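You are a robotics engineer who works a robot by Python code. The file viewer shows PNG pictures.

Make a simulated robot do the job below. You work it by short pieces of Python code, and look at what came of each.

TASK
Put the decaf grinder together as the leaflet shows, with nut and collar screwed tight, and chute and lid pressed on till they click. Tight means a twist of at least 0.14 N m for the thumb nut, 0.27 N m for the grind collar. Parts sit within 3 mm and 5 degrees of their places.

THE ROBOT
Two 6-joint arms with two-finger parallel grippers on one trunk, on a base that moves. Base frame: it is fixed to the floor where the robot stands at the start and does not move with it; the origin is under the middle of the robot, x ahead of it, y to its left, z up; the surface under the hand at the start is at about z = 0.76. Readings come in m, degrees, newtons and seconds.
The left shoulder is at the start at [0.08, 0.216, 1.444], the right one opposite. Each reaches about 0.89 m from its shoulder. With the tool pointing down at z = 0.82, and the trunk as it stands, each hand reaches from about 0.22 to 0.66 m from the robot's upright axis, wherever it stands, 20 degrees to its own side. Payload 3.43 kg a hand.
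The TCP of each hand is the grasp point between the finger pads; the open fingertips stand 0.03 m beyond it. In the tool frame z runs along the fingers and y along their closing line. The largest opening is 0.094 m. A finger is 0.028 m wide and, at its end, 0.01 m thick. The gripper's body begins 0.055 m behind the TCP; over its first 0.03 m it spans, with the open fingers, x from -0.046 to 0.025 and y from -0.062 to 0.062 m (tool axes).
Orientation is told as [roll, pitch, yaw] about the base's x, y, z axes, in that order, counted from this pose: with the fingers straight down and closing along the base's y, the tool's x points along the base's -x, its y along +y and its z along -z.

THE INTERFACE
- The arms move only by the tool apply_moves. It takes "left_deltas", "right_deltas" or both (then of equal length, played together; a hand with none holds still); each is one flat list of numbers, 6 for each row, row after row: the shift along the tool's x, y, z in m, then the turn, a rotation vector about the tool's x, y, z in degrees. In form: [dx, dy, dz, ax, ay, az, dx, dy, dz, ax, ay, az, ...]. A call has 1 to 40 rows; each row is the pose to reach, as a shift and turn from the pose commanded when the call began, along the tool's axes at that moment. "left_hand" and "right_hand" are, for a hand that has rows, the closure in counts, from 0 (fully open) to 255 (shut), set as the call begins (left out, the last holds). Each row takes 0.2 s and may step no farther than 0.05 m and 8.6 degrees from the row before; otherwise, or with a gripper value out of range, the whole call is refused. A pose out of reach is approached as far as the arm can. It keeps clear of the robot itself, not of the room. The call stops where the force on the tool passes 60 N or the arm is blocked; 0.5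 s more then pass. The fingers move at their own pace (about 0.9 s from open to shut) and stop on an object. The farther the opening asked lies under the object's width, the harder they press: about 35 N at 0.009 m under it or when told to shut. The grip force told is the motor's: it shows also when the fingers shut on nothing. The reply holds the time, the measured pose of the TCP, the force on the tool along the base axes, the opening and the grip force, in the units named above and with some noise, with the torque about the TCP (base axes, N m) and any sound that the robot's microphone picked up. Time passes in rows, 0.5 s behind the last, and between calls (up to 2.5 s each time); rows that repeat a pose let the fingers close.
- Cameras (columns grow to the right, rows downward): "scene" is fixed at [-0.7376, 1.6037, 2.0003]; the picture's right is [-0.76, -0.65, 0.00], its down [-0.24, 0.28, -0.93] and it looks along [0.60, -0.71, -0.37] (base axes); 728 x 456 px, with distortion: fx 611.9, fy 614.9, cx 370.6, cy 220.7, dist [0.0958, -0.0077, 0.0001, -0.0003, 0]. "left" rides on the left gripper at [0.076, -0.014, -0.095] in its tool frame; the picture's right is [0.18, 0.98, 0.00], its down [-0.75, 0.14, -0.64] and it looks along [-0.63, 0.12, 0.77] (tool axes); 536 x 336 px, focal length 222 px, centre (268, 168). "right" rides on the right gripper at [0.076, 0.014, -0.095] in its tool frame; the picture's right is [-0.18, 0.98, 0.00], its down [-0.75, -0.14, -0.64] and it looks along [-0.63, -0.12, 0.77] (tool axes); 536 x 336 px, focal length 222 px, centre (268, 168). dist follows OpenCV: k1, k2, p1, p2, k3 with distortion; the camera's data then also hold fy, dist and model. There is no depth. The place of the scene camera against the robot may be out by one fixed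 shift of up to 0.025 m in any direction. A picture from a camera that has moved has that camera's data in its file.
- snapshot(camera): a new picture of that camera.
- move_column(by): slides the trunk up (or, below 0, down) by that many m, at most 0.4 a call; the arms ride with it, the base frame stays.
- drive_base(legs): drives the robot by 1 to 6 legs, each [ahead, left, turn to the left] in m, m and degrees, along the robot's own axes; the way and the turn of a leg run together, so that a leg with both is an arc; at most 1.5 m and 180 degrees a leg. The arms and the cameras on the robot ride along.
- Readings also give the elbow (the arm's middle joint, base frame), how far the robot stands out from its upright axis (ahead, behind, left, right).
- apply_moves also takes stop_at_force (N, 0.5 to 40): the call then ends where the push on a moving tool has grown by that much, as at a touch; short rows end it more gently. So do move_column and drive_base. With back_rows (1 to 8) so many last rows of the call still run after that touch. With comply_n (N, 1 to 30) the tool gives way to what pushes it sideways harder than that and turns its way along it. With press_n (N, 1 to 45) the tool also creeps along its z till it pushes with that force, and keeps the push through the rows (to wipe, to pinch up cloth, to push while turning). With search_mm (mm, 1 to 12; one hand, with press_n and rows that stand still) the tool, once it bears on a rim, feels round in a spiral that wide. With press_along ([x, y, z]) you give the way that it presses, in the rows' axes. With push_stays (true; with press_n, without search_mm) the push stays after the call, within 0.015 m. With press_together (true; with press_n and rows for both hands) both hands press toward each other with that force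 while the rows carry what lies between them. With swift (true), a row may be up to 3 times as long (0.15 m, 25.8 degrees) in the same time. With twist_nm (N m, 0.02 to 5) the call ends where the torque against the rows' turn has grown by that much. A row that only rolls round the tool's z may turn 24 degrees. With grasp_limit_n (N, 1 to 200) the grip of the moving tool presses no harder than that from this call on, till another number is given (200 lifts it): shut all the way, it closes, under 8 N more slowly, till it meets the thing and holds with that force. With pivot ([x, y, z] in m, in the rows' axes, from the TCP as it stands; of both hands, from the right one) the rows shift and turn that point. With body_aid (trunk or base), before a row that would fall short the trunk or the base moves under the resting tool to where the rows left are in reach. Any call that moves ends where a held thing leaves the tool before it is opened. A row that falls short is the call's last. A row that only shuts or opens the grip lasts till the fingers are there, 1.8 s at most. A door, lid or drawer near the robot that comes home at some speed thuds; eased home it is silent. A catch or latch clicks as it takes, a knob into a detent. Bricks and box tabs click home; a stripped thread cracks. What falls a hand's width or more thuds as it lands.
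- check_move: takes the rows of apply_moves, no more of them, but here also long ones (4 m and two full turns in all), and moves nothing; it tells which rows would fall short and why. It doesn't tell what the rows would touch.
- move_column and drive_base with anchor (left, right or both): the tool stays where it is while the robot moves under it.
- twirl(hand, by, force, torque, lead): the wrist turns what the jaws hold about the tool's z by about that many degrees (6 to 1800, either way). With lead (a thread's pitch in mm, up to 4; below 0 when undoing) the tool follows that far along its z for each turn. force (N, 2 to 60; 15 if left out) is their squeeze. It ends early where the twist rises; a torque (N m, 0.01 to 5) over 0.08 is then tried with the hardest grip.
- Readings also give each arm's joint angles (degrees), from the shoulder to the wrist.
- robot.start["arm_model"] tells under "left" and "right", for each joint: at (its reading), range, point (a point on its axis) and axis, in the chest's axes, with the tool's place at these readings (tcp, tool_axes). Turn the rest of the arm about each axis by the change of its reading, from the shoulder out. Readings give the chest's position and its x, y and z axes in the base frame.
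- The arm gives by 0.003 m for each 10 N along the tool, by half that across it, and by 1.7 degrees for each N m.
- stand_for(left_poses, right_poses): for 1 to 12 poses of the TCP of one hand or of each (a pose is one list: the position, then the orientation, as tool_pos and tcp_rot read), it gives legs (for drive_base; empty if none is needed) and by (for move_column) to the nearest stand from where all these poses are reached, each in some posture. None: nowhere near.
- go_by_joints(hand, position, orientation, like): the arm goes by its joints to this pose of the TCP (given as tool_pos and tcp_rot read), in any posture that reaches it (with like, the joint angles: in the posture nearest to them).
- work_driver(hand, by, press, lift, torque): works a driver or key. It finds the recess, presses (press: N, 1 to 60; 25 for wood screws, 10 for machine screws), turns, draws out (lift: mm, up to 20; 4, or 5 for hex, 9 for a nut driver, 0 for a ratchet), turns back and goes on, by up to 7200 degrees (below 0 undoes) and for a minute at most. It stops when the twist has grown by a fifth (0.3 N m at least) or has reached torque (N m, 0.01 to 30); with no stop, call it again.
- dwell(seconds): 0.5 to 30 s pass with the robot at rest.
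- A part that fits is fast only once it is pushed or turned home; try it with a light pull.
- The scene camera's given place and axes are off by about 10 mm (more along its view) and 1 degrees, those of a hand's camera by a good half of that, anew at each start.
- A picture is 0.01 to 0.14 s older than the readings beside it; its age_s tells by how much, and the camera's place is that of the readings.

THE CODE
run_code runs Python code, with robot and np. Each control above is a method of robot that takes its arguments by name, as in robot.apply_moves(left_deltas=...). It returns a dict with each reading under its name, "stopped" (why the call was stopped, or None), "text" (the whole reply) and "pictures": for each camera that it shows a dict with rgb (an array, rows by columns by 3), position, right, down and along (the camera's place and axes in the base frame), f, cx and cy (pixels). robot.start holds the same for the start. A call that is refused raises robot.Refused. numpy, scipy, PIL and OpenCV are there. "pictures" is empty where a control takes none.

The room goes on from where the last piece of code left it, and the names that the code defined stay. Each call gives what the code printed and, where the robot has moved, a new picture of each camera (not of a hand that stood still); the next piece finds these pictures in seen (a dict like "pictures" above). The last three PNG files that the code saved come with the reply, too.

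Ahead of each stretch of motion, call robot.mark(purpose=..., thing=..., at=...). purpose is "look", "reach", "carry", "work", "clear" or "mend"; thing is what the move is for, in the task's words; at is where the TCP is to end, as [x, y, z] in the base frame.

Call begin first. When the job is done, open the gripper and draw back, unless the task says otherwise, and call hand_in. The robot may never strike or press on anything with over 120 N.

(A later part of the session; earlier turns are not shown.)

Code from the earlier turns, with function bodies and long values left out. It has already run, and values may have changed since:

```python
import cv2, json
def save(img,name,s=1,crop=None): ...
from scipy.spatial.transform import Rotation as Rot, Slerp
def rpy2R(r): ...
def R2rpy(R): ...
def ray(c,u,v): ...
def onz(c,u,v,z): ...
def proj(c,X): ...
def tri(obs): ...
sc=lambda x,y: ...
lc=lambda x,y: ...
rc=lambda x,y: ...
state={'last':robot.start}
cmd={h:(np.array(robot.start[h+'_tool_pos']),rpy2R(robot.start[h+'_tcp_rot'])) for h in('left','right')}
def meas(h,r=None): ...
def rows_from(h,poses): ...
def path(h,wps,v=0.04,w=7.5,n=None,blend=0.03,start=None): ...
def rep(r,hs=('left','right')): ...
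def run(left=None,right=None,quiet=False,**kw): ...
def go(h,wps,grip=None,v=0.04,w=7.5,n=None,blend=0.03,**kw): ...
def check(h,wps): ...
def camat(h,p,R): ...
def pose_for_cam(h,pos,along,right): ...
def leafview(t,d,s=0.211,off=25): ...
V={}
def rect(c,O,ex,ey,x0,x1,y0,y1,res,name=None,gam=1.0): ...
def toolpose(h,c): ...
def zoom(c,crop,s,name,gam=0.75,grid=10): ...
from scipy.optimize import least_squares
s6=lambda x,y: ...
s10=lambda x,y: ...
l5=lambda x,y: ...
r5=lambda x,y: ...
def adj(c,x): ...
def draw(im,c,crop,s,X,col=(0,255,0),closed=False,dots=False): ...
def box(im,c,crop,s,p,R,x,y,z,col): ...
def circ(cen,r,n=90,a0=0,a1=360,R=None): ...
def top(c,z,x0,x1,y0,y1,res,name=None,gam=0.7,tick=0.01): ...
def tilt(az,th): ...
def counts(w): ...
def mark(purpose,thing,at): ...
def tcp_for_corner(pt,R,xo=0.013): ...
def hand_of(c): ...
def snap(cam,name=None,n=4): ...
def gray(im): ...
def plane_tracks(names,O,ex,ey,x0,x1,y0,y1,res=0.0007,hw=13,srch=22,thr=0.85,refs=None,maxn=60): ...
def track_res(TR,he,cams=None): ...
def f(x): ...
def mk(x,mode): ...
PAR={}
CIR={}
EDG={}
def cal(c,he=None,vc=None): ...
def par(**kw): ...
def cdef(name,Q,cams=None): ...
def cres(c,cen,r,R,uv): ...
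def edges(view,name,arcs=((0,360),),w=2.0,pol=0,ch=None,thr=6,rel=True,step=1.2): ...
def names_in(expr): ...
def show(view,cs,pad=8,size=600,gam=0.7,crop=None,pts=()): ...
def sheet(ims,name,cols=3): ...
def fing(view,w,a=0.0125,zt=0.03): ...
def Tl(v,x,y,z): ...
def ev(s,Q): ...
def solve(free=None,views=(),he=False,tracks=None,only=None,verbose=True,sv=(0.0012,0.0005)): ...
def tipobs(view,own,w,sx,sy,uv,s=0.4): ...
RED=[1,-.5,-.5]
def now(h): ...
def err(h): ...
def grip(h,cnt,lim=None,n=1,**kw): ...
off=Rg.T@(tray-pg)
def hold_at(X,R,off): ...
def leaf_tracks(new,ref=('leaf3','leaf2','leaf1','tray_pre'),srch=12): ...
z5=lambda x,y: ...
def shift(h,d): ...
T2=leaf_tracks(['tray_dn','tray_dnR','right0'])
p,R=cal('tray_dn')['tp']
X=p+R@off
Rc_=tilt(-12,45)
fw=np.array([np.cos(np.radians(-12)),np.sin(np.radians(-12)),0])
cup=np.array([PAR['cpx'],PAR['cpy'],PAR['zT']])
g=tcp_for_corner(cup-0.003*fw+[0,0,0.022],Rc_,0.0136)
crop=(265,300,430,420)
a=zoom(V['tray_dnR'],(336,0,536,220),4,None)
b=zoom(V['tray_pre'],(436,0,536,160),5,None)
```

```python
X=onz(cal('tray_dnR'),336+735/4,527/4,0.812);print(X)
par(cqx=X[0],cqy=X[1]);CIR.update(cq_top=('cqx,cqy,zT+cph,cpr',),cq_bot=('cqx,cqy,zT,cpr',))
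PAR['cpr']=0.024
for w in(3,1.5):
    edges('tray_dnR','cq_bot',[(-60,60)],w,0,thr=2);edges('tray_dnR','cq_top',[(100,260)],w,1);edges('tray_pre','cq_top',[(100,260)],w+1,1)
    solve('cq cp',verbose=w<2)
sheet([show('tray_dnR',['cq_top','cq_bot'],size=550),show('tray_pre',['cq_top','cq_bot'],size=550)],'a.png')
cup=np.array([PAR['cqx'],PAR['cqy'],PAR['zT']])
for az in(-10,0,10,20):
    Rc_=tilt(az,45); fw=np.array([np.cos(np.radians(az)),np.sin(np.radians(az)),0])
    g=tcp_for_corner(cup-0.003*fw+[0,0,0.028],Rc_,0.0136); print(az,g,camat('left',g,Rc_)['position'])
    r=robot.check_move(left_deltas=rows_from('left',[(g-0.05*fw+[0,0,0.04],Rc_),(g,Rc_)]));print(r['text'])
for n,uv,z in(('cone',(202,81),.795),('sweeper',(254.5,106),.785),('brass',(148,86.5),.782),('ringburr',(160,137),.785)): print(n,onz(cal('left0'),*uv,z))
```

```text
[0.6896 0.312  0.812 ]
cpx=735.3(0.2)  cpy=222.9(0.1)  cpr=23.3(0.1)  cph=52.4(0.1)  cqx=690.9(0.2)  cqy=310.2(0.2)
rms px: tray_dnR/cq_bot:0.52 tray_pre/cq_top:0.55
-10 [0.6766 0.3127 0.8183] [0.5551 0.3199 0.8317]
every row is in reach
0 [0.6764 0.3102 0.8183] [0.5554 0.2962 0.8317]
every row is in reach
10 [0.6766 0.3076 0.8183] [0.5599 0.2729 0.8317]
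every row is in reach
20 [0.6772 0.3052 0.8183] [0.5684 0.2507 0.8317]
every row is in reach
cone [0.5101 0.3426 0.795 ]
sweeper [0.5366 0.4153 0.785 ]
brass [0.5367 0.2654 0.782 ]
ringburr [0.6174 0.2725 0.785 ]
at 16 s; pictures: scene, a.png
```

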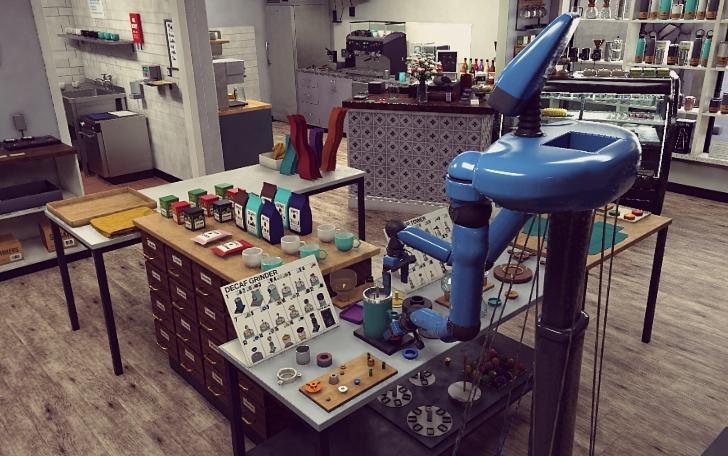

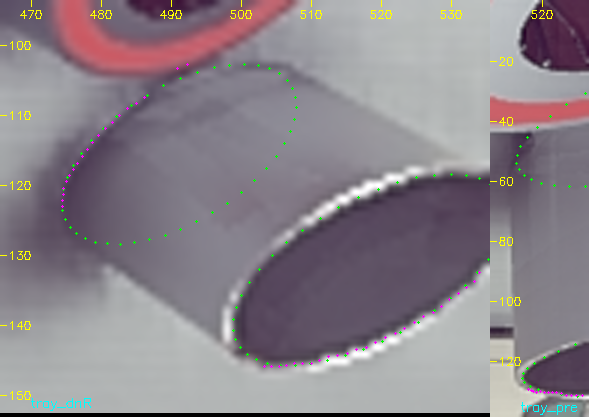

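```python
cmd['left']=now('left')
p0,Rc=cmd['left']
mark('clear','red drip tray',p0+[-0.03,0.012,0.03])
r=grip('left',counts(0.070))
Rc_=tilt(0,45); fw=np.array([1.,0,0])
g=tcp_for_corner(cup-0.003*fw+[0,0,0.027],Rc_,0.0136); pre=g-0.045*fw+[0,0,0.045]
mark('reach','grey cup',g)
r=go('left',[(p0+[-0.022,0.009,0.035],Rc),(np.array([0.475,0.12,0.885]),tilt(-15,45)),(np.array([0.57,0.28,0.885]),Rc_),(pre,Rc_)],v=0.04)
err('left')
c=snap('left','cup_pre',4);c=snap('right','cup_preR',4)
sheet([show('cup_pre',['cq_top','cq_bot'],size=700,pad=25),show('cup_preR',['seat'],size=600)],'a.png',2)
```

```text
t 16.7 stopped: None
  left [0.4889, 0.022, 0.8143] [0.2, -44.9, -22.3] F [0.6, -0.5, 0.1] T [0.0, 0.0, -0.05] w 0.0695 g 0.1 q [-27.0, -4.0, 0.0, 78.8, -6.9, -30.2, 9.3]
  | left joints allow a turn about the tool's z of: [180.0, -160.0]
t 19.6 stopped: None
  left [0.6303, 0.3146, 0.8635] [0.0, -44.8, -0.1] F [-0.8, -0.5, 0.2] T [0.0, 0.02, -0.02] w 0.0695 g 0.0 q [13.7, 11.6, 0.0, 69.2, 15.8, -37.9, -22.4]
  | left joints allow a turn about the tool's z of: [150.0, -190.0]
  now left [0.6302 0.3134 0.8635] [ -0.01 -44.89  -0.06] now-cmd mm [-1.1  3.2  1.3] [-0.01  0.11 -0.07]
at 20 s; pictures: scene, left, a.png
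```

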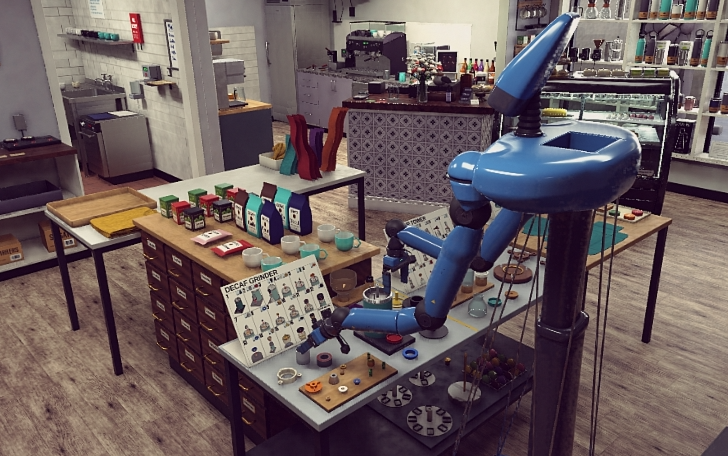

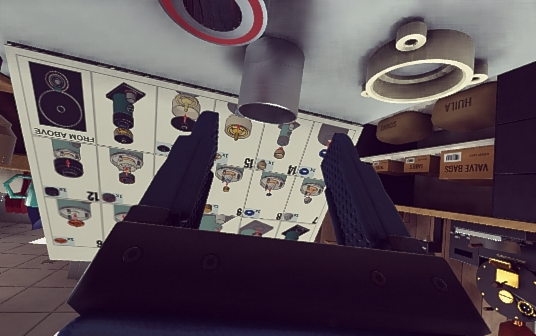

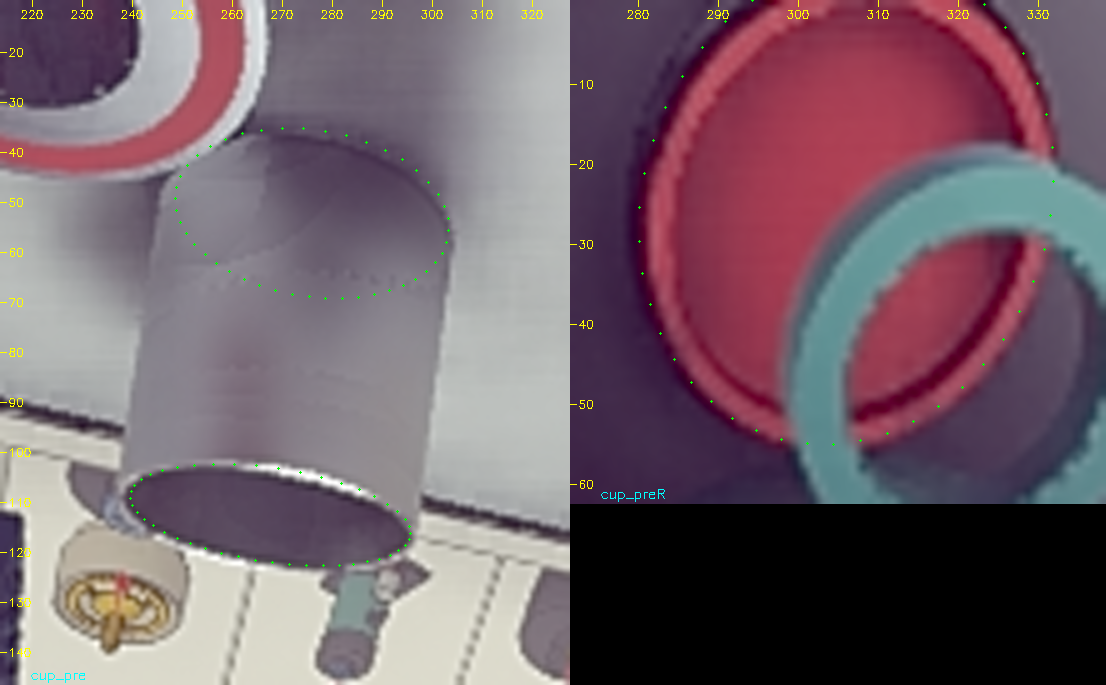

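```python
def resync(h,k=0.6):
    p,R=now(h); cmd[h]=(cmd[h][0]+k*(p-cmd[h][0]),Rot.from_rotvec(k*Rot.from_matrix(R@cmd[h][1].T).as_rotvec()).as_matrix()@cmd[h][1])
resync('left',0.7)
cup=cup+[0.001,-0.0005,0]
g=tcp_for_corner(cup-0.003*fw+[0,0,0.027],Rc_,0.0136)
r=go('left',[(g,Rc_)],v=0.025,quiet=True)
r=grip('left',255,14)
pg,Rg=err('left'); off=Rg.T@(cup-pg); print(off)
if r['left_grip_width']>0.04:
    Rp=tilt(-20,45)
    mark('carry','grey cup',hold_at([0.5025,0.017,0.782],Rp,off)[0])
    r=go('left',[hold_at([0.68,0.305,0.815],Rc_,off),hold_at([0.56,0.16,0.825],tilt(-12,45),off),hold_at([0.492,0.075,0.812],Rp,off),hold_at([0.499,0.019,0.803],Rp,off)],v=0.04)
    err('left')
    c=snap('left','cup_hov',4);c=snap('right','cup_hovR',4)
    zoom(V['cup_hov'],(190,30,370,190),5,'a.png',0.55);zoom(V['cup_hovR'],(250,0,380,100),9,'b.png',0.6);
```

```text
t 23.0 stopped: None
  left [0.676, 0.3071, 0.8163] [0.4, -45.2, -0.3] F [-0.6, -0.1, -0.3] T [0.02, 0.02, -0.01] w 0.0487 g 13.4 q [11.6, 25.5, 0.0, 38.9, 22.5, -21.4, -29.5]
  | left joints allow a turn about the tool's z of: [140.0, -200.0]
  now left [0.6764 0.3093 0.8168] [  0.29 -45.06  -0.2 ] now-cmd mm [-0.9 -0.3 -0.4] [ 0.2  -0.06 -0.  ]
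[0.0297 0.0001 0.0515]
t 25.9 stopped: None
  left [0.485, 0.0236, 0.8613] [0.3, -45.3, -20.0] F [-0.2, -0.2, -2.1] T [0.0, 0.01, -0.02] w 0.0487 g 13.6 q [-28.4, -7.0, 0.0, 90.4, -10.0, -39.0, 13.7]
  | left joints allow a turn about the tool's z of: [180.0, -160.0]
  now left [0.4846 0.0229 0.8608] [  0.32 -45.09 -20.03] now-cmd mm [ 0.2 -1.3  0.4] [ 0.18 -0.16  0.2 ]
at 26 s; pictures: scene, left, a.png, b.png
```

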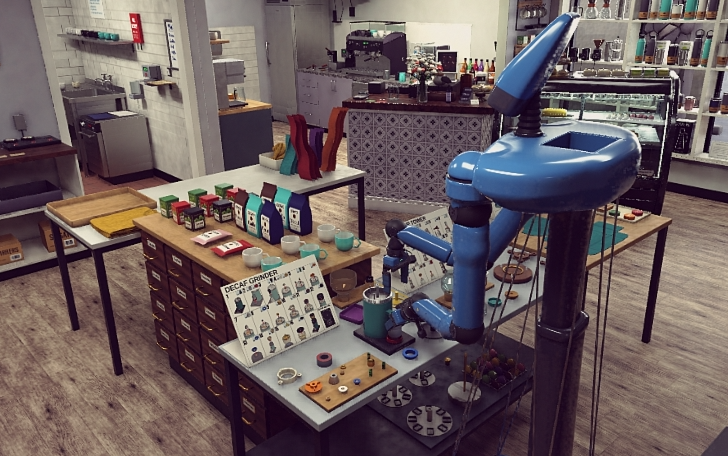

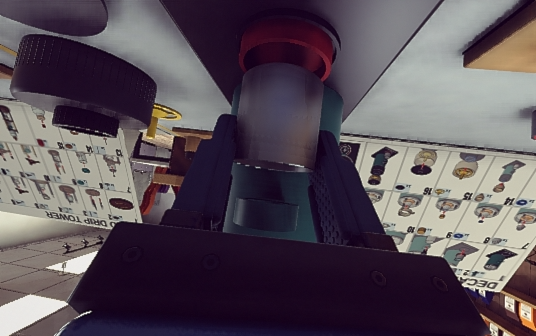

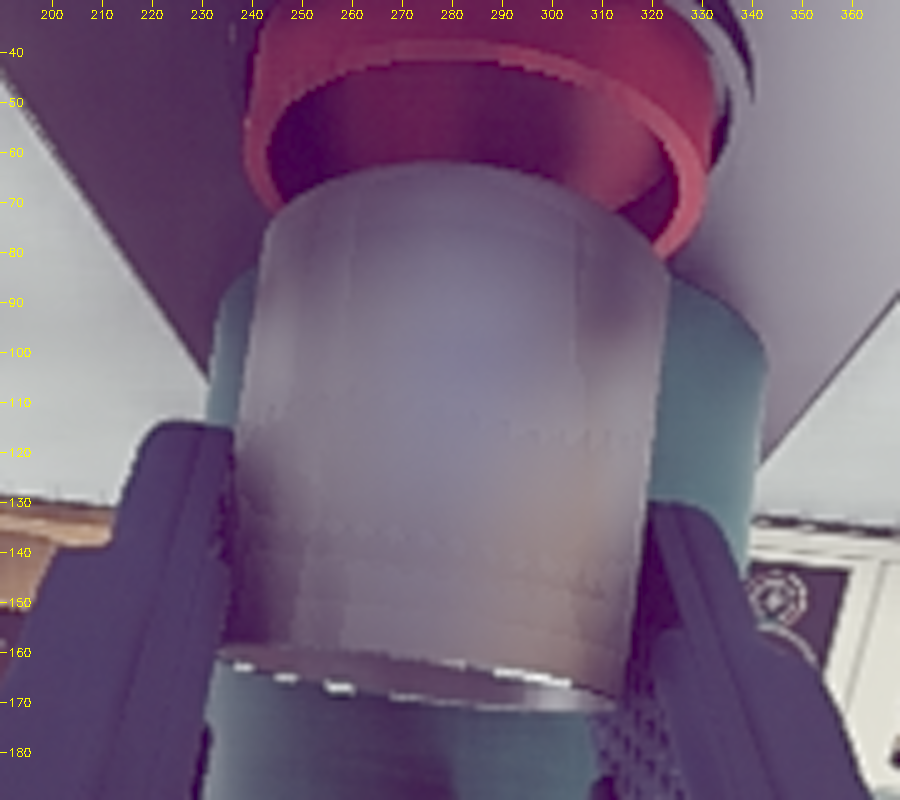

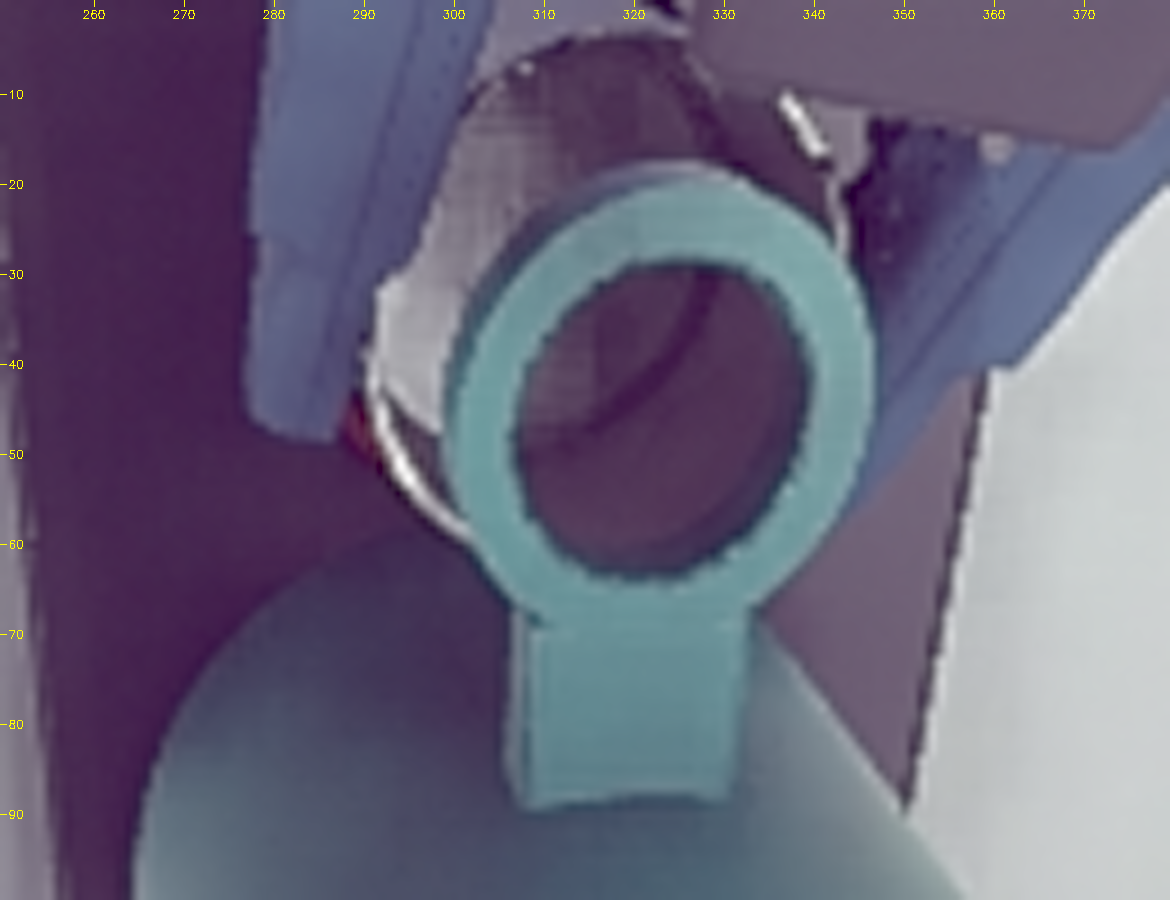

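```python
T2=leaf_tracks(['cup_hov','cup_hovR','cup_pre','cup_preR','right0'])
p,R=cal('cup_hov')['tp'];X=p+R@off
par(kx=X[0],ky=X[1],kz=X[2],kr=(0.0244,0.0003),tsx=0.5025,tsy=0.017,tsi=0.0262,tez=0.894,tex=0.5018,tey=0.0175,teh=0.013)
CIR.update(k_top=('kx,ky,kz+cph,kr',),k_bot=('kx,ky,kz,kr',),ts_o=('tsx,tsy,sez+trh,trr',),ts_i=('tsx,tsy,sez+trh,tsi',),te_o=('sex,sey,tez,teo',),te_i=('sex,sey,tez,tei',),te_b=('sex,sey,tez-teh,teo',))
solve('zzz',views=['cup_hov','cup_hovR','cup_pre','cup_preR'],tracks=T2,verbose=False)
for w in(3,1.5):
    edges('cup_hov','k_bot',[(-60,60)],w,0,thr=3);edges('cup_hovR','k_top',[(200,240),(60,100)],w,-1,thr=3)
    edges('cup_hov','ts_i',[(-110,110)],min(w,2),1,[1,0,0],thr=3);edges('cup_hov','ts_o',[(95,125),(-125,-95)],w,-1,RED,thr=3)
    edges('cup_preR','ts_o',[(-175,-40),(50,90)],w,-1,RED,thr=3)
    edges('cup_preR','te_i',[(0,360)],w,1,[0,.7,.7]);edges('cup_preR','te_o',[(40,130),(-130,-100)],w,-1,[0,.7,.7])
    solve('kx ky kz kr ts te',views=['cup_hov','cup_hovR','cup_preR'],tracks=T2,verbose=w<2)
sheet([show('cup_hov',['k_top','k_bot','ts_i','ts_o'],size=800),show('cup_hovR',['k_top','k_bot'],size=500),show('cup_preR',['ts_o','te_o','te_i'],size=500)],'a.png',3)
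zoom(V['cup_hov'],(220,180,320,240),9,'b.png',0.45);
```

```text
tez=889.2(0.7)  teo=19.2(0.1)  tei=13.8(0.1)  tex=501.8(20.0)  tey=17.5(20.0)  kx=499.7(0.4)  ky=18.4(0.2)  kz=804.0(0.3)  kr=24.7(0.1)  tsx=502.1(0.2)  tsy=17.2(0.1)  tsi=26.4(0.1)  teh=13.0(20.0)
rms px: cup_preR/ts_o:0.53
 vc cup_hov [ 0.69 -2.06  0.86  0.15  0.04 -0.98]
 vc cup_hovR [-0.16 -0.06 -0.28  0.48 -0.21 -0.39]
 vc cup_preR [ 0.01 -0.79  0.26  0.34 -0.1  -0.73]
at 26 s; pictures: a.png, b.png
```

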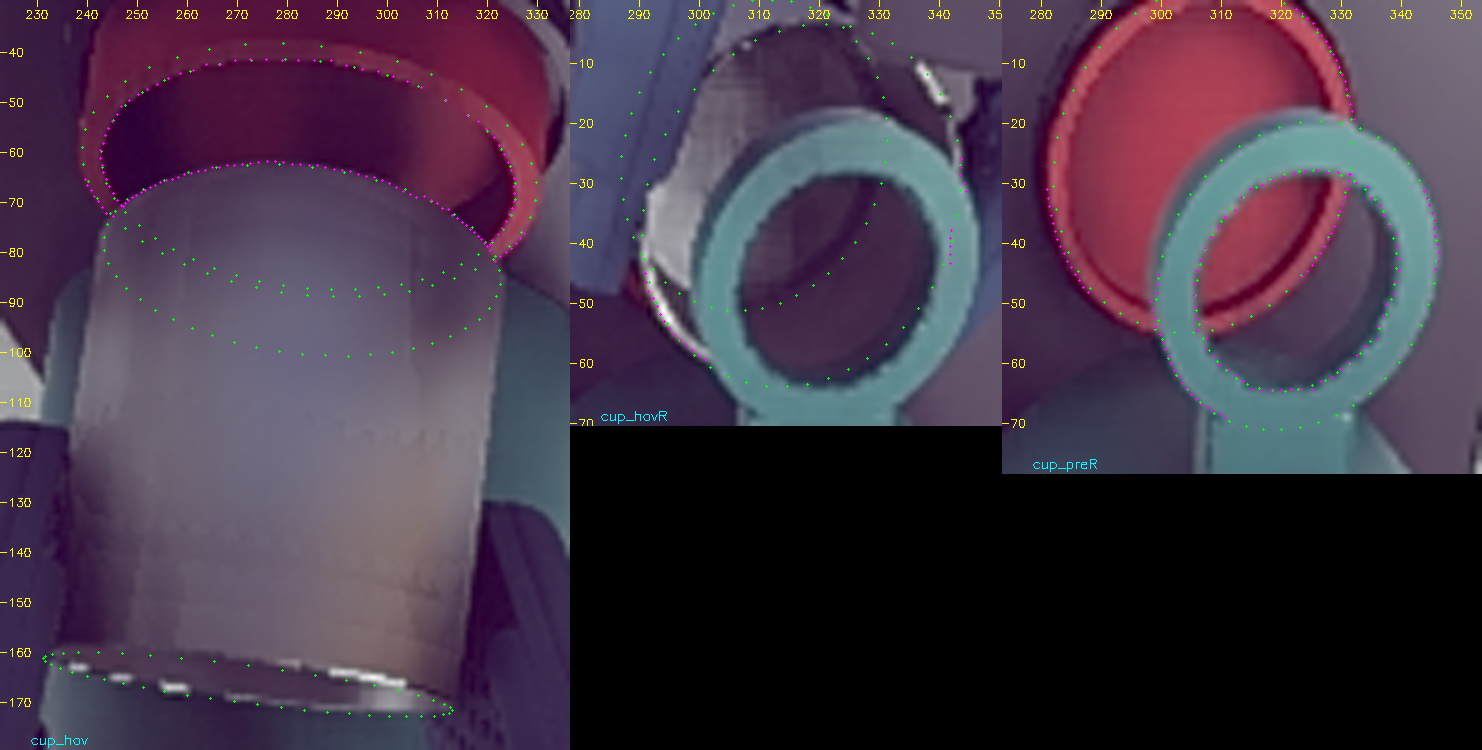

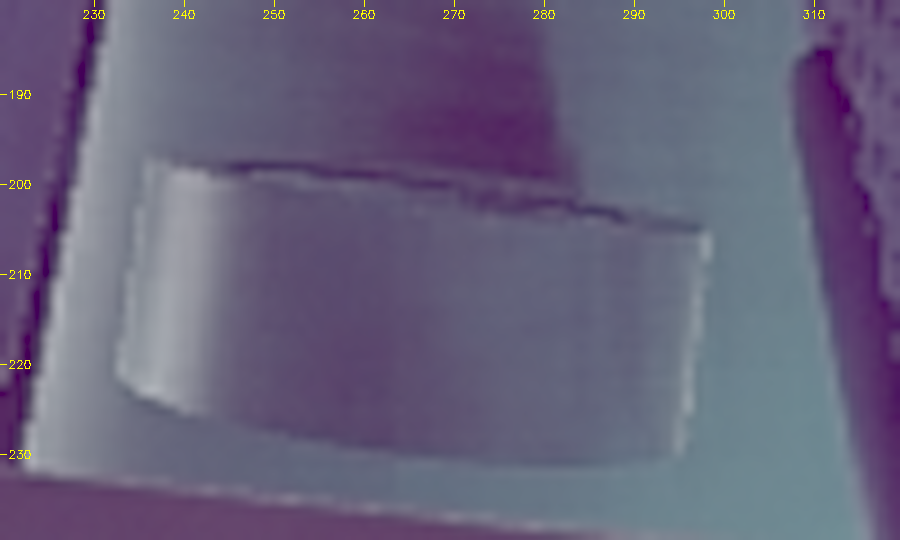

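```python
edges('cup_hov','te_o',[(-60,60)],3,0,thr=2); EDG[('cup_hov','te_b')]=np.array([(220+x/9-.5,180+y/9-.5) for x,y in[(240,172),(400,186),(520,203),(620,220)]]);solve('te')
d=np.array([PAR['tsx']-PAR['kx'],PAR['tsy']-PAR['ky'],0.7805-PAR['kz']]);print(d)
p0,Rc=cmd['left']
r=go('left',[(p0+[d[0],d[1],-0.007],Rc),(p0+d+[0,0,-0.002],Rc)],v=0.005,blend=0.002,stop_at_force=3.5)
p1,_=err('left'); print('cup bottom',p1+Rc@off)
c=snap('left','cup_dn',3)
zoom(V['cup_dn'],(190,30,370,190),5,'a.png',0.55);
```

```text
tez=889.8(0.1)  teo=19.2(0.1)  tei=13.8(0.1)  tex=501.8(20.0)  tey=17.5(20.0)  teh=13.7(0.2)
rms px: cup_hov/te_o:1.07 cup_hov/te_b:0.50
[ 0.0024 -0.0011 -0.0235]
t 27.8 stopped: stopped in row 7 (left hand): the force on the tool changed by as much as was asked; the commanded pose now lies on the row's line, as far along as the tool got
  left [0.4853, 0.0226, 0.8398] [0.3, -45.2, -20.0] F [0.0, 0.0, -0.2] T [-0.01, 0.0, 0.0] w 0.0487 g 12.9 q [-28.4, -5.9, 0.0, 85.5, -10.9, -35.3, 14.9]
  | left joints allow a turn about the tool's z of: [180.0, -150.0] | stopped in row 7 (left hand): the force on the tool changed by as much as was asked; the commanded pose now lies on the row's line, as far along as the tool got
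  now left [0.487  0.0213 0.8401] [  0.39 -45.21 -20.09] now-cmd mm [ 1.7 -1.3  0.3] [ 0.06 -0.03 -0.02]
cup bottom [0.5015 0.0162 0.7826]
at 28 s; pictures: scene, left, a.png
```

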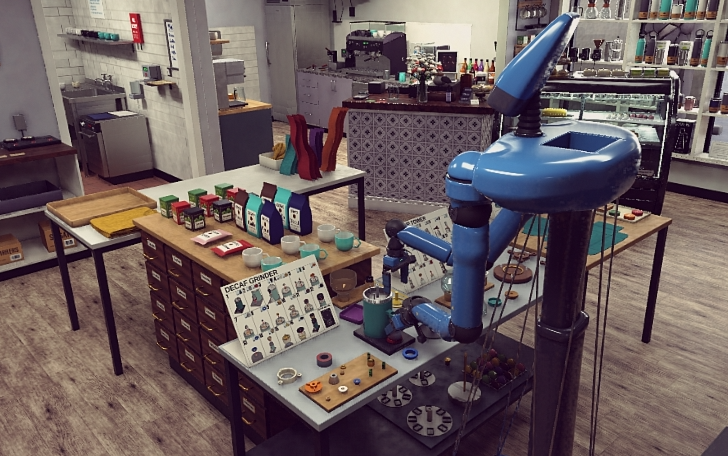

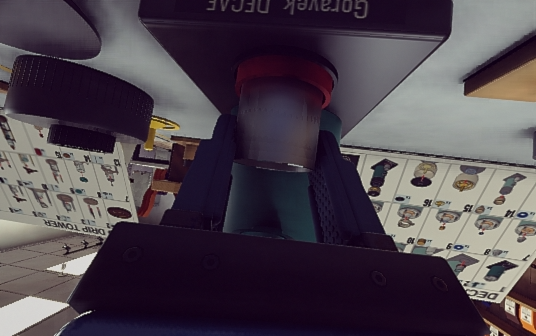

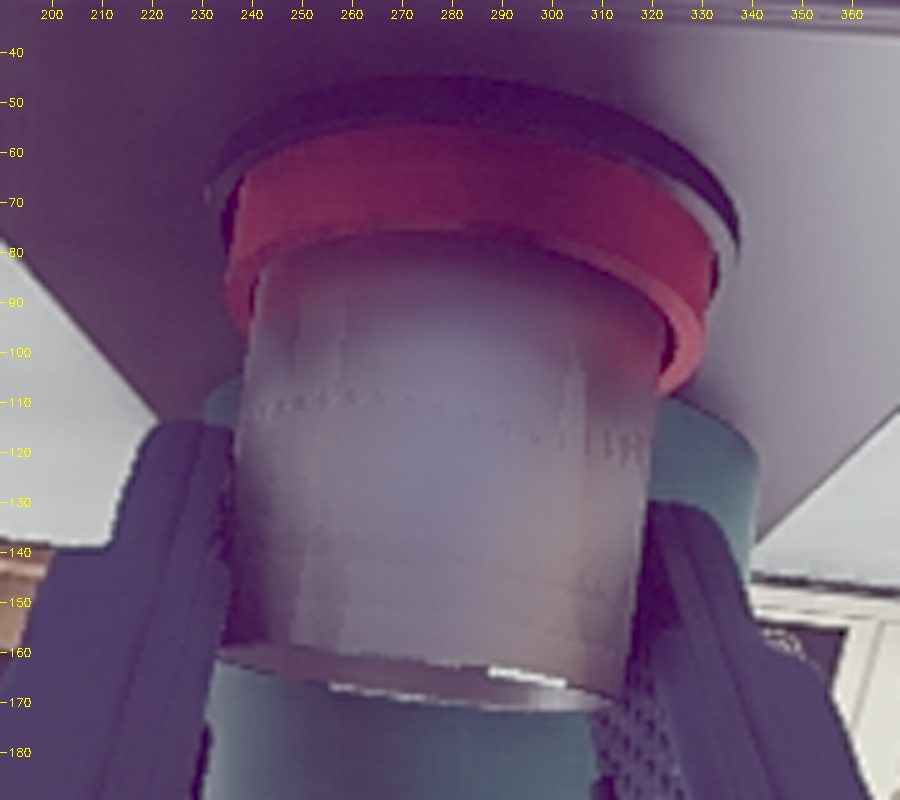

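```python
AM=robot.start['arm_model']; JI=[0,1,3,4,5,6]
def fk(h,q,chest,full=False):
    m=AM[h];Rr_=np.eye(3);t=np.zeros(3);js=[]
    for i in range(7):
        ax=np.array(m['axis'][i]);pt=np.array(m['point'][i]); js.append(Rr_@pt+t+chest)
        if i==2: continue
        Q=cv2.Rodrigues(ax/np.linalg.norm(ax)*np.radians(q[i]-m['at'][i]))[0]
        t=Rr_@(pt-Q@pt)+t;Rr_=Rr_@Q
    p=Rr_@np.array(m['tcp'])+t+chest;R=Rr_@np.array(m['tool_axes']).T
    return (p,R,js) if full else (p,R)
def ik(h,p,R,cz=None,q0=None,pr=True):
    chest=np.array([0,0.0005,cz or state['cz']]); q=np.array(q0 if q0 is not None else state['last'][h+'_joint angles'],float)
    rg=np.array(AM[h]['range'])[JI]
    def f(x):
        qq=q.copy();qq[JI]=x;a,B=fk(h,qq,chest);return np.r_[(a-p)*1000,Rot.from_matrix(B@R.T).as_rotvec(degrees=True)*3]
    o=least_squares(f,np.clip(q[JI],rg[:,0]+.01,rg[:,1]-.01),bounds=(rg[:,0],rg[:,1]));q[JI]=o.x
    js=fk(h,q,chest,True)[2]
    if pr: print(h,np.round(p,3),'cz',chest[2],'q',np.round(q[JI]),'miss',round(np.linalg.norm(o.fun),1),'elbow',np.round(js[3],2))
    return q,np.linalg.norm(o.fun)
print(fk('left',state['last']['left_joint angles'],np.array(state['last']['chest position']))[0])
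c=cal('right0');print('leaflet2 corner',onz(c,352/2.5,446/2.5,.76),onz(c,0,460/2.5,.76),'holder',onz(c,658/2.5,540/2.5,.768),onz(c,505/2.5,548/2.5,.768))
for th in(45,50):
    Rch=tilt(-5,th);gch=tcp_for_corner([0.889,-0.289,0.80],Rch)
    for cz in(1.18,1.15,1.12): ik('right',gch,Rch,cz)
ik('left',np.array([0.50,0.17,0.93]),tilt(-45,45),1.444);ik('left',np.array([0.50,0.17,0.93]),tilt(-45,45),1.14)
ik('right',np.array([0.76,-0.26,0.95]),tilt(-5,48),1.444);ik('right',np.array([0.76,-0.26,0.95]),tilt(-5,48),1.14)
S4=cal('scene4');zoom(S4,(320,245,450,325),10,'a.png',0.6);
```

```text
[0.4864 0.021  0.8411]
leaflet2 corner [ 0.7088 -0.3382  0.76  ] [ 0.6666 -0.6407  0.76  ] holder [ 0.8694 -0.1125  0.768 ] [ 0.8534 -0.2601  0.768 ]
right [ 0.877 -0.288  0.83 ] cz 1.18 q [  5.  67.  12.   0. -34.  -0.] miss 2.5 elbow [ 0.43 -0.25  1.07]
right [ 0.877 -0.288  0.83 ] cz 1.15 q [  5.  62.  27.   0. -44.  -0.] miss 0.0 elbow [ 0.42 -0.25  1.02]
right [ 0.877 -0.288  0.83 ] cz 1.12 q [  5.  61.  35.   0. -51.  -0.] miss 0.0 elbow [ 0.41 -0.25  0.98]
right [ 0.874 -0.288  0.829] cz 1.18 q [  5.  58.  28.   0. -36.  -0.] miss 0.0 elbow [ 0.4  -0.25  1.02]
right [ 0.874 -0.288  0.829] cz 1.15 q [  5.  56.  37.   0. -43.  -0.] miss 0.0 elbow [ 0.4  -0.24  0.98]
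right [ 0.874 -0.288  0.829] cz 1.12 q [  5.  56.  43.   0. -49.  -0.] miss 0.0 elbow [ 0.4  -0.24  0.95]
left [0.5  0.17 0.93] cz 1.444 q [ 10.  -5. 101.  38. -71. -60.] miss 0.0 elbow [0.08 0.22 1.08]
left [0.5  0.17 0.93] cz 1.14 q [  10.   17.  136.   41. -115.  -25.] miss 4.5 elbow [0.22 0.24 0.8 ]
right [ 0.76 -0.26  0.95] cz 1.444 q [  3.  31.  55.  -2. -37.   3.] miss 0.0 elbow [ 0.3  -0.23  1.15]
right [ 0.76 -0.26  0.95] cz 1.14 q [  3.  42.  91.  -1. -85.   1.] miss 0.0 elbow [ 0.35 -0.23  0.9 ]
at 28 s; pictures: a.png
```

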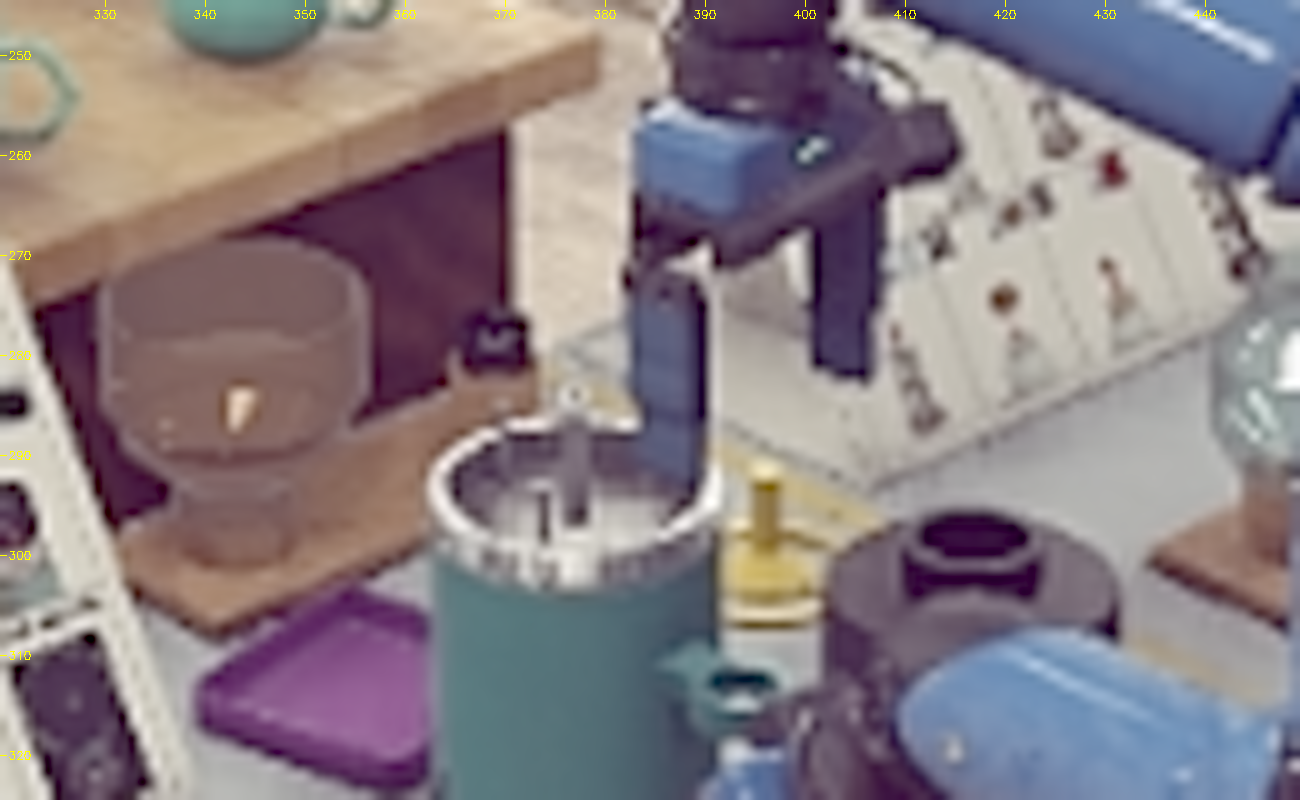

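```python
resync('left',0.7); cmd['right']=now('right')
WL=(np.array([0.58,0.20,0.93]),tilt(-50,45))
for cz in(1.444,1.16): ik('left',*WL,cz)
p0,Rc=cmd['left']
mark('clear','grey cup',WL[0])
r=grip('left',counts(0.062))
Rch=tilt(-10,48); midR=(np.array([0.76,-0.245,0.95]),Rch)
pl=path('left',[(p0+[-0.028,0.010,0.028],Rc),(np.array([0.46,0.10,0.90]),tilt(-30,45)),WL],v=0.03)
pr=path('right',[(np.array([0.54,-0.12,1.015]),tilt(0,10)),(np.array([0.66,-0.22,1.0]),tilt(-6,32)),midR],v=0.04)
mark('reach','chute',[0.86,-0.265,0.83])
r=run(left=pl,right=pr,right_hand=counts(0.052))
err('left');err('right')
c=snap('left','wait1',4);c=snap('right','ch_midR',4)
zoom(V['ch_midR'],(120,0,480,170),4,'a.png',0.6);
```

```text
left [0.58 0.2  0.93] cz 1.444 q [ 13.  10.  83.  41. -74. -68.] miss 0.0 elbow [0.18 0.24 1.09]
left [0.58 0.2  0.93] cz 1.16 q [  13.   26.  116.   42. -111.  -37.] miss 0.0 elbow [0.27 0.26 0.85]
t 28.6 stopped: None
  left [0.4854, 0.0226, 0.8395] [0.3, -45.2, -20.0] F [-0.1, 0.3, 0.1] T [0.02, 0.01, 0.02] w 0.0626 g 0.0 q [-28.3, -5.8, 0.0, 85.3, -10.9, -35.2, 14.8]
  | left joints allow a turn about the tool's z of: [180.0, -150.0]
t 31.3 stopped: None
  left [0.5796, 0.2011, 0.9289] [-0.4, -44.9, -49.7] F [0.3, 0.3, 0.5] T [0.01, 0.02, 0.01] w 0.0626 g 0.0 q [13.1, 9.8, 0.0, 83.4, 41.0, -74.0, -67.9]
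  right [0.7577, -0.2459, 0.9512] [-0.2, -48.1, -9.7] F [-0.1, 1.3, -0.1] T [0.0, 0.01, 0.01] w 0.0518 g 0.0 q [0.4, 30.2, 0.0, 55.6, -11.4, -38.8, 15.2]
  | left joints allow a turn about the tool's z of: [100.0, -240.0] | right joints allow a turn about the tool's z of: [150.0, -180.0]
  now left [0.5806 0.2002 0.9279] [ -0.36 -44.86 -49.69] now-cmd mm [ 0.6  0.2 -2.1] [-0.05  0.28  0.06]
  now right [ 0.7592 -0.2457  0.9513] [ -0.21 -48.04  -9.67] now-cmd mm [-0.8 -0.7  1.3] [-0.15 -0.01  0.17]
at 31 s; pictures: scene, right, left, a.png
```

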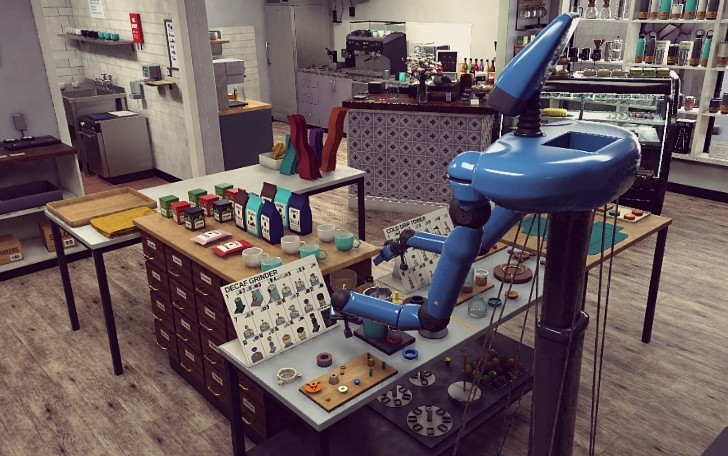

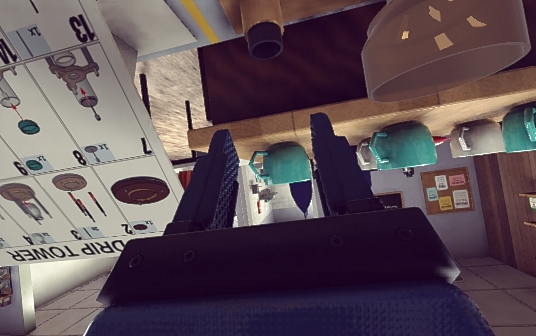

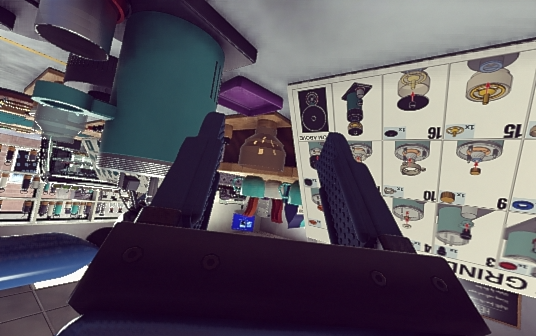

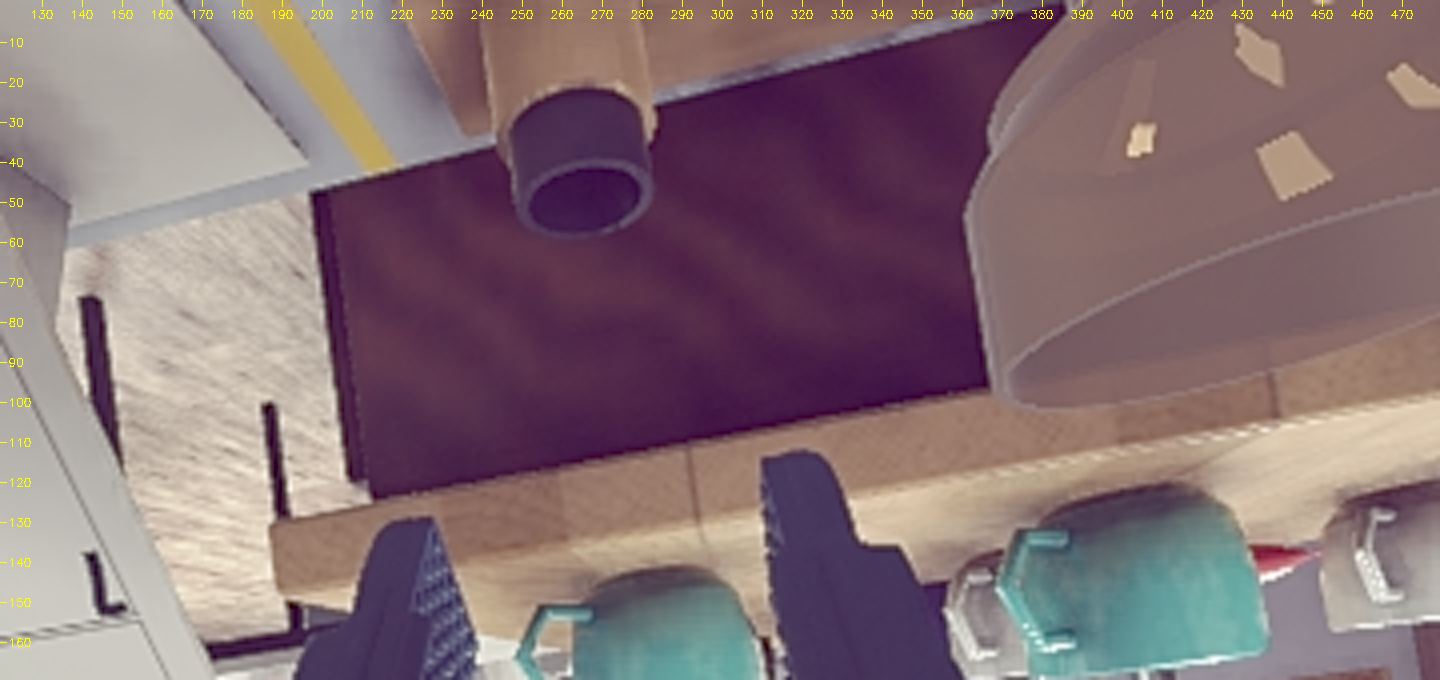

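```python
c=cal('ch_midR')
X,_=tri([(c,120+585/4-.5,198/4-.5),(S4,320+495/10-.5,245+326/10-.5)]);print('chute top',X,_)
print('leaflet2 edge',tri([(c,120+65/4,330/4),(c,120+65/4,330/4)])[0] if False else '')
# second leaflet's left edge
B2=np.array([0.7088,-0.3382,0.76]);e2=np.array([0.6666,-0.6407,0.76])-B2;e2/=np.linalg.norm(e2)
for uv in((92,10),(135,82),(185,195)):
    p,d=ray(c,*uv);t=((B2-p)@e2)/(d@e2);print('edge',p+t*d)
chute=X
mark('reach','chute',[0.86,-0.265,0.83])
for th in (48,):
    gch=tcp_for_corner(chute+[-0.003,0,-0.014],Rch); ik('right',gch,Rch,1.19);ik('right',gch,Rch,1.22)
```

```text
chute top [ 0.8716 -0.2663  0.8193] [0.0027, 0.0027]
leaflet2 edge 
edge [ 0.7384 -0.3423  0.8369]
edge [ 0.7688 -0.3466  0.8709]
edge [ 0.8184 -0.3535  0.9626]
right [ 0.855 -0.264  0.835] cz 1.19 q [  2.  52.  41.  -8. -45.  11.] miss 0.0 elbow [ 0.39 -0.23  0.99]
right [ 0.855 -0.264  0.835] cz 1.22 q [  2.  53.  33. -10. -39.  13.] miss 0.0 elbow [ 0.39 -0.23  1.03]
at 31 s; pictures: none, as the robot has not moved
```

```python
def column(by,anchor=None):
    before={h:now(h) for h in('left','right')}
    r=robot.move_column(by=by,**({'anchor':anchor} if anchor else {})); state['last']=r; rep(r)
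    for h in('left','right'):
        cmd[h]=now(h); print('  moved',h,np.round((cmd[h][0]-before[h][0])*1e3,1))
    return r
r=column(-0.22,'both')
fwc=np.array([np.cos(np.radians(-10)),np.sin(np.radians(-10)),0])
gch=tcp_for_corner(chute-0.003*fwc+[0,0,-0.014],Rch,0.0136)
r=go('right',[(gch-0.03*fwc+[0,0,0.035],Rch)],v=0.035)
err('right')
c=snap('right','ch_preR',4); c=snap('left','wait2',4)
zoom(V['ch_preR'],(200,0,340,150),7,'a.png',0.6);
```

```text
t 35.1 stopped: None
  left [0.58, 0.2012, 0.929] [-0.3, -44.9, -49.7] F [0.7, 0.6, -0.5] T [0.0, 0.01, -0.02] w 0.0626 g 0.0 q [13.1, 19.1, 0.0, 111.9, 40.3, -103.0, -43.5]
  right [0.7577, -0.2455, 0.9515] [-0.1, -48.1, -9.7] F [-0.1, 0.3, -0.7] T [0.01, 0.02, -0.01] w 0.0518 g 0.1 q [0.4, 35.5, 0.0, 86.9, -7.3, -74.9, 8.2]
  chest [0.0008, 0.0005, 1.2233]
  moved left [0.3 0.1 0.1]
  moved right [0.1 0.4 0.4]
t 36.5 stopped: None
  right [0.8246, -0.2588, 0.8706] [-0.1, -48.1, -9.8] F [0.5, 0.4, -0.8] T [0.01, 0.03, 0.01] w 0.0518 g 0.1 q [1.6, 43.4, 0.0, 57.0, -7.7, -53.0, 10.1]
  | right joints allow a turn about the tool's z of: [160.0, -180.0]
  now right [ 0.8254 -0.2582  0.8701] [ -0.17 -47.95  -9.84] now-cmd mm [-0.7  0.1 -0.4] [-0.11  0.07  0.03]
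at 36 s; pictures: scene, right, a.png
```

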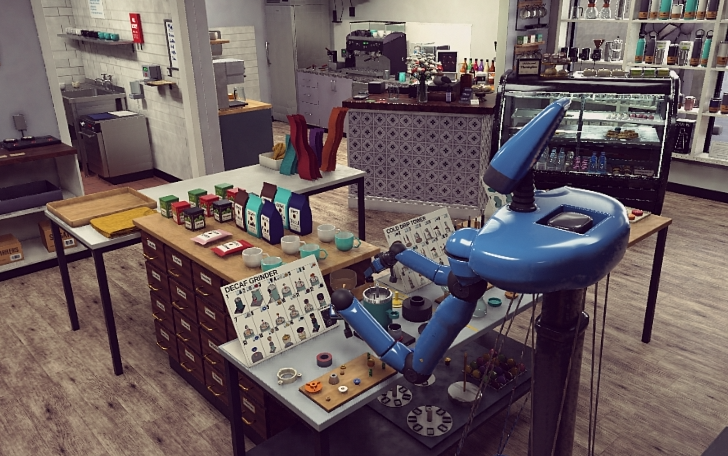

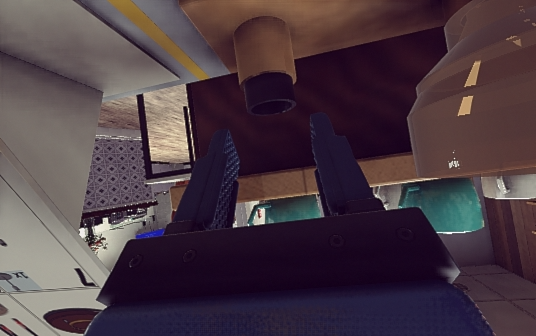

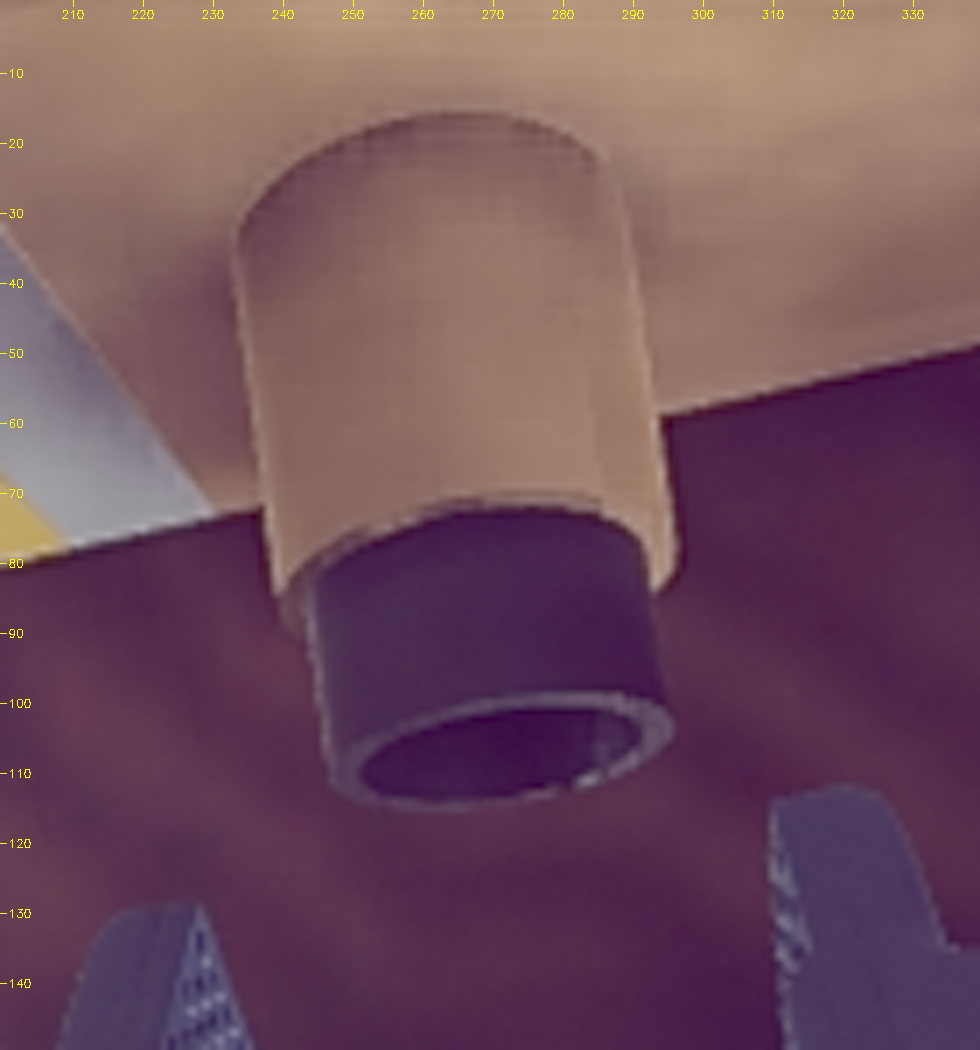

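```python
X,_=tri([(cal('ch_midR'),120+585/4-.5,198/4-.5),(cal('ch_preR'),200+503/7-.5,752/7-.5)]);print(X,_)
par(chx=X[0],chy=X[1],chz=X[2],chr_=0.0175,chi=0.0145,chh=0.02,chs=0.021,chb=(0.766,0.002))
CIR.update(ch_o=('chx,chy,chz,chr_',),ch_i=('chx,chy,chz,chi',),ch_b=('chx,chy,chz-chh,chr_',),ch_s=('chx,chy,chb,chs',))
for w in(3,1.5):
    for v in('ch_midR','ch_preR'):
        edges(v,'ch_o',[(100,260)],w,-1,[0,.5,1],thr=2);edges(v,'ch_i',[(-110,110)],min(w,2),1,thr=2);edges(v,'ch_b',[(-60,60)],w,1)
    edges('ch_preR','ch_s',[(-60,60)],w+1,1,thr=2)
    solve('ch',views=['ch_midR','ch_preR'],verbose=w<2)
sheet([show(v,['ch_o','ch_i','ch_b','ch_s'],size=700) for v in('ch_midR','ch_preR')],'a.png')
```

```text
[ 0.8555 -0.2619  0.826 ] [0.0005, 0.0005]
chx=848.8(1.4)  chy=-260.4(0.6)  chz=829.5(0.7)  chr_=16.9(0.2)  chi=14.1(0.1)  chh=18.0(0.2)  chs=16.6(0.4)  chb=768.0(1.2)
rms px: ch_preR/ch_s:1.30
 vc ch_midR [ 0.81  1.95  0.47 -0.65  0.46 -0.44]
 vc ch_preR [-0.84 -0.88 -0.32  0.67 -0.44  0.37]
at 36 s; pictures: a.png
```

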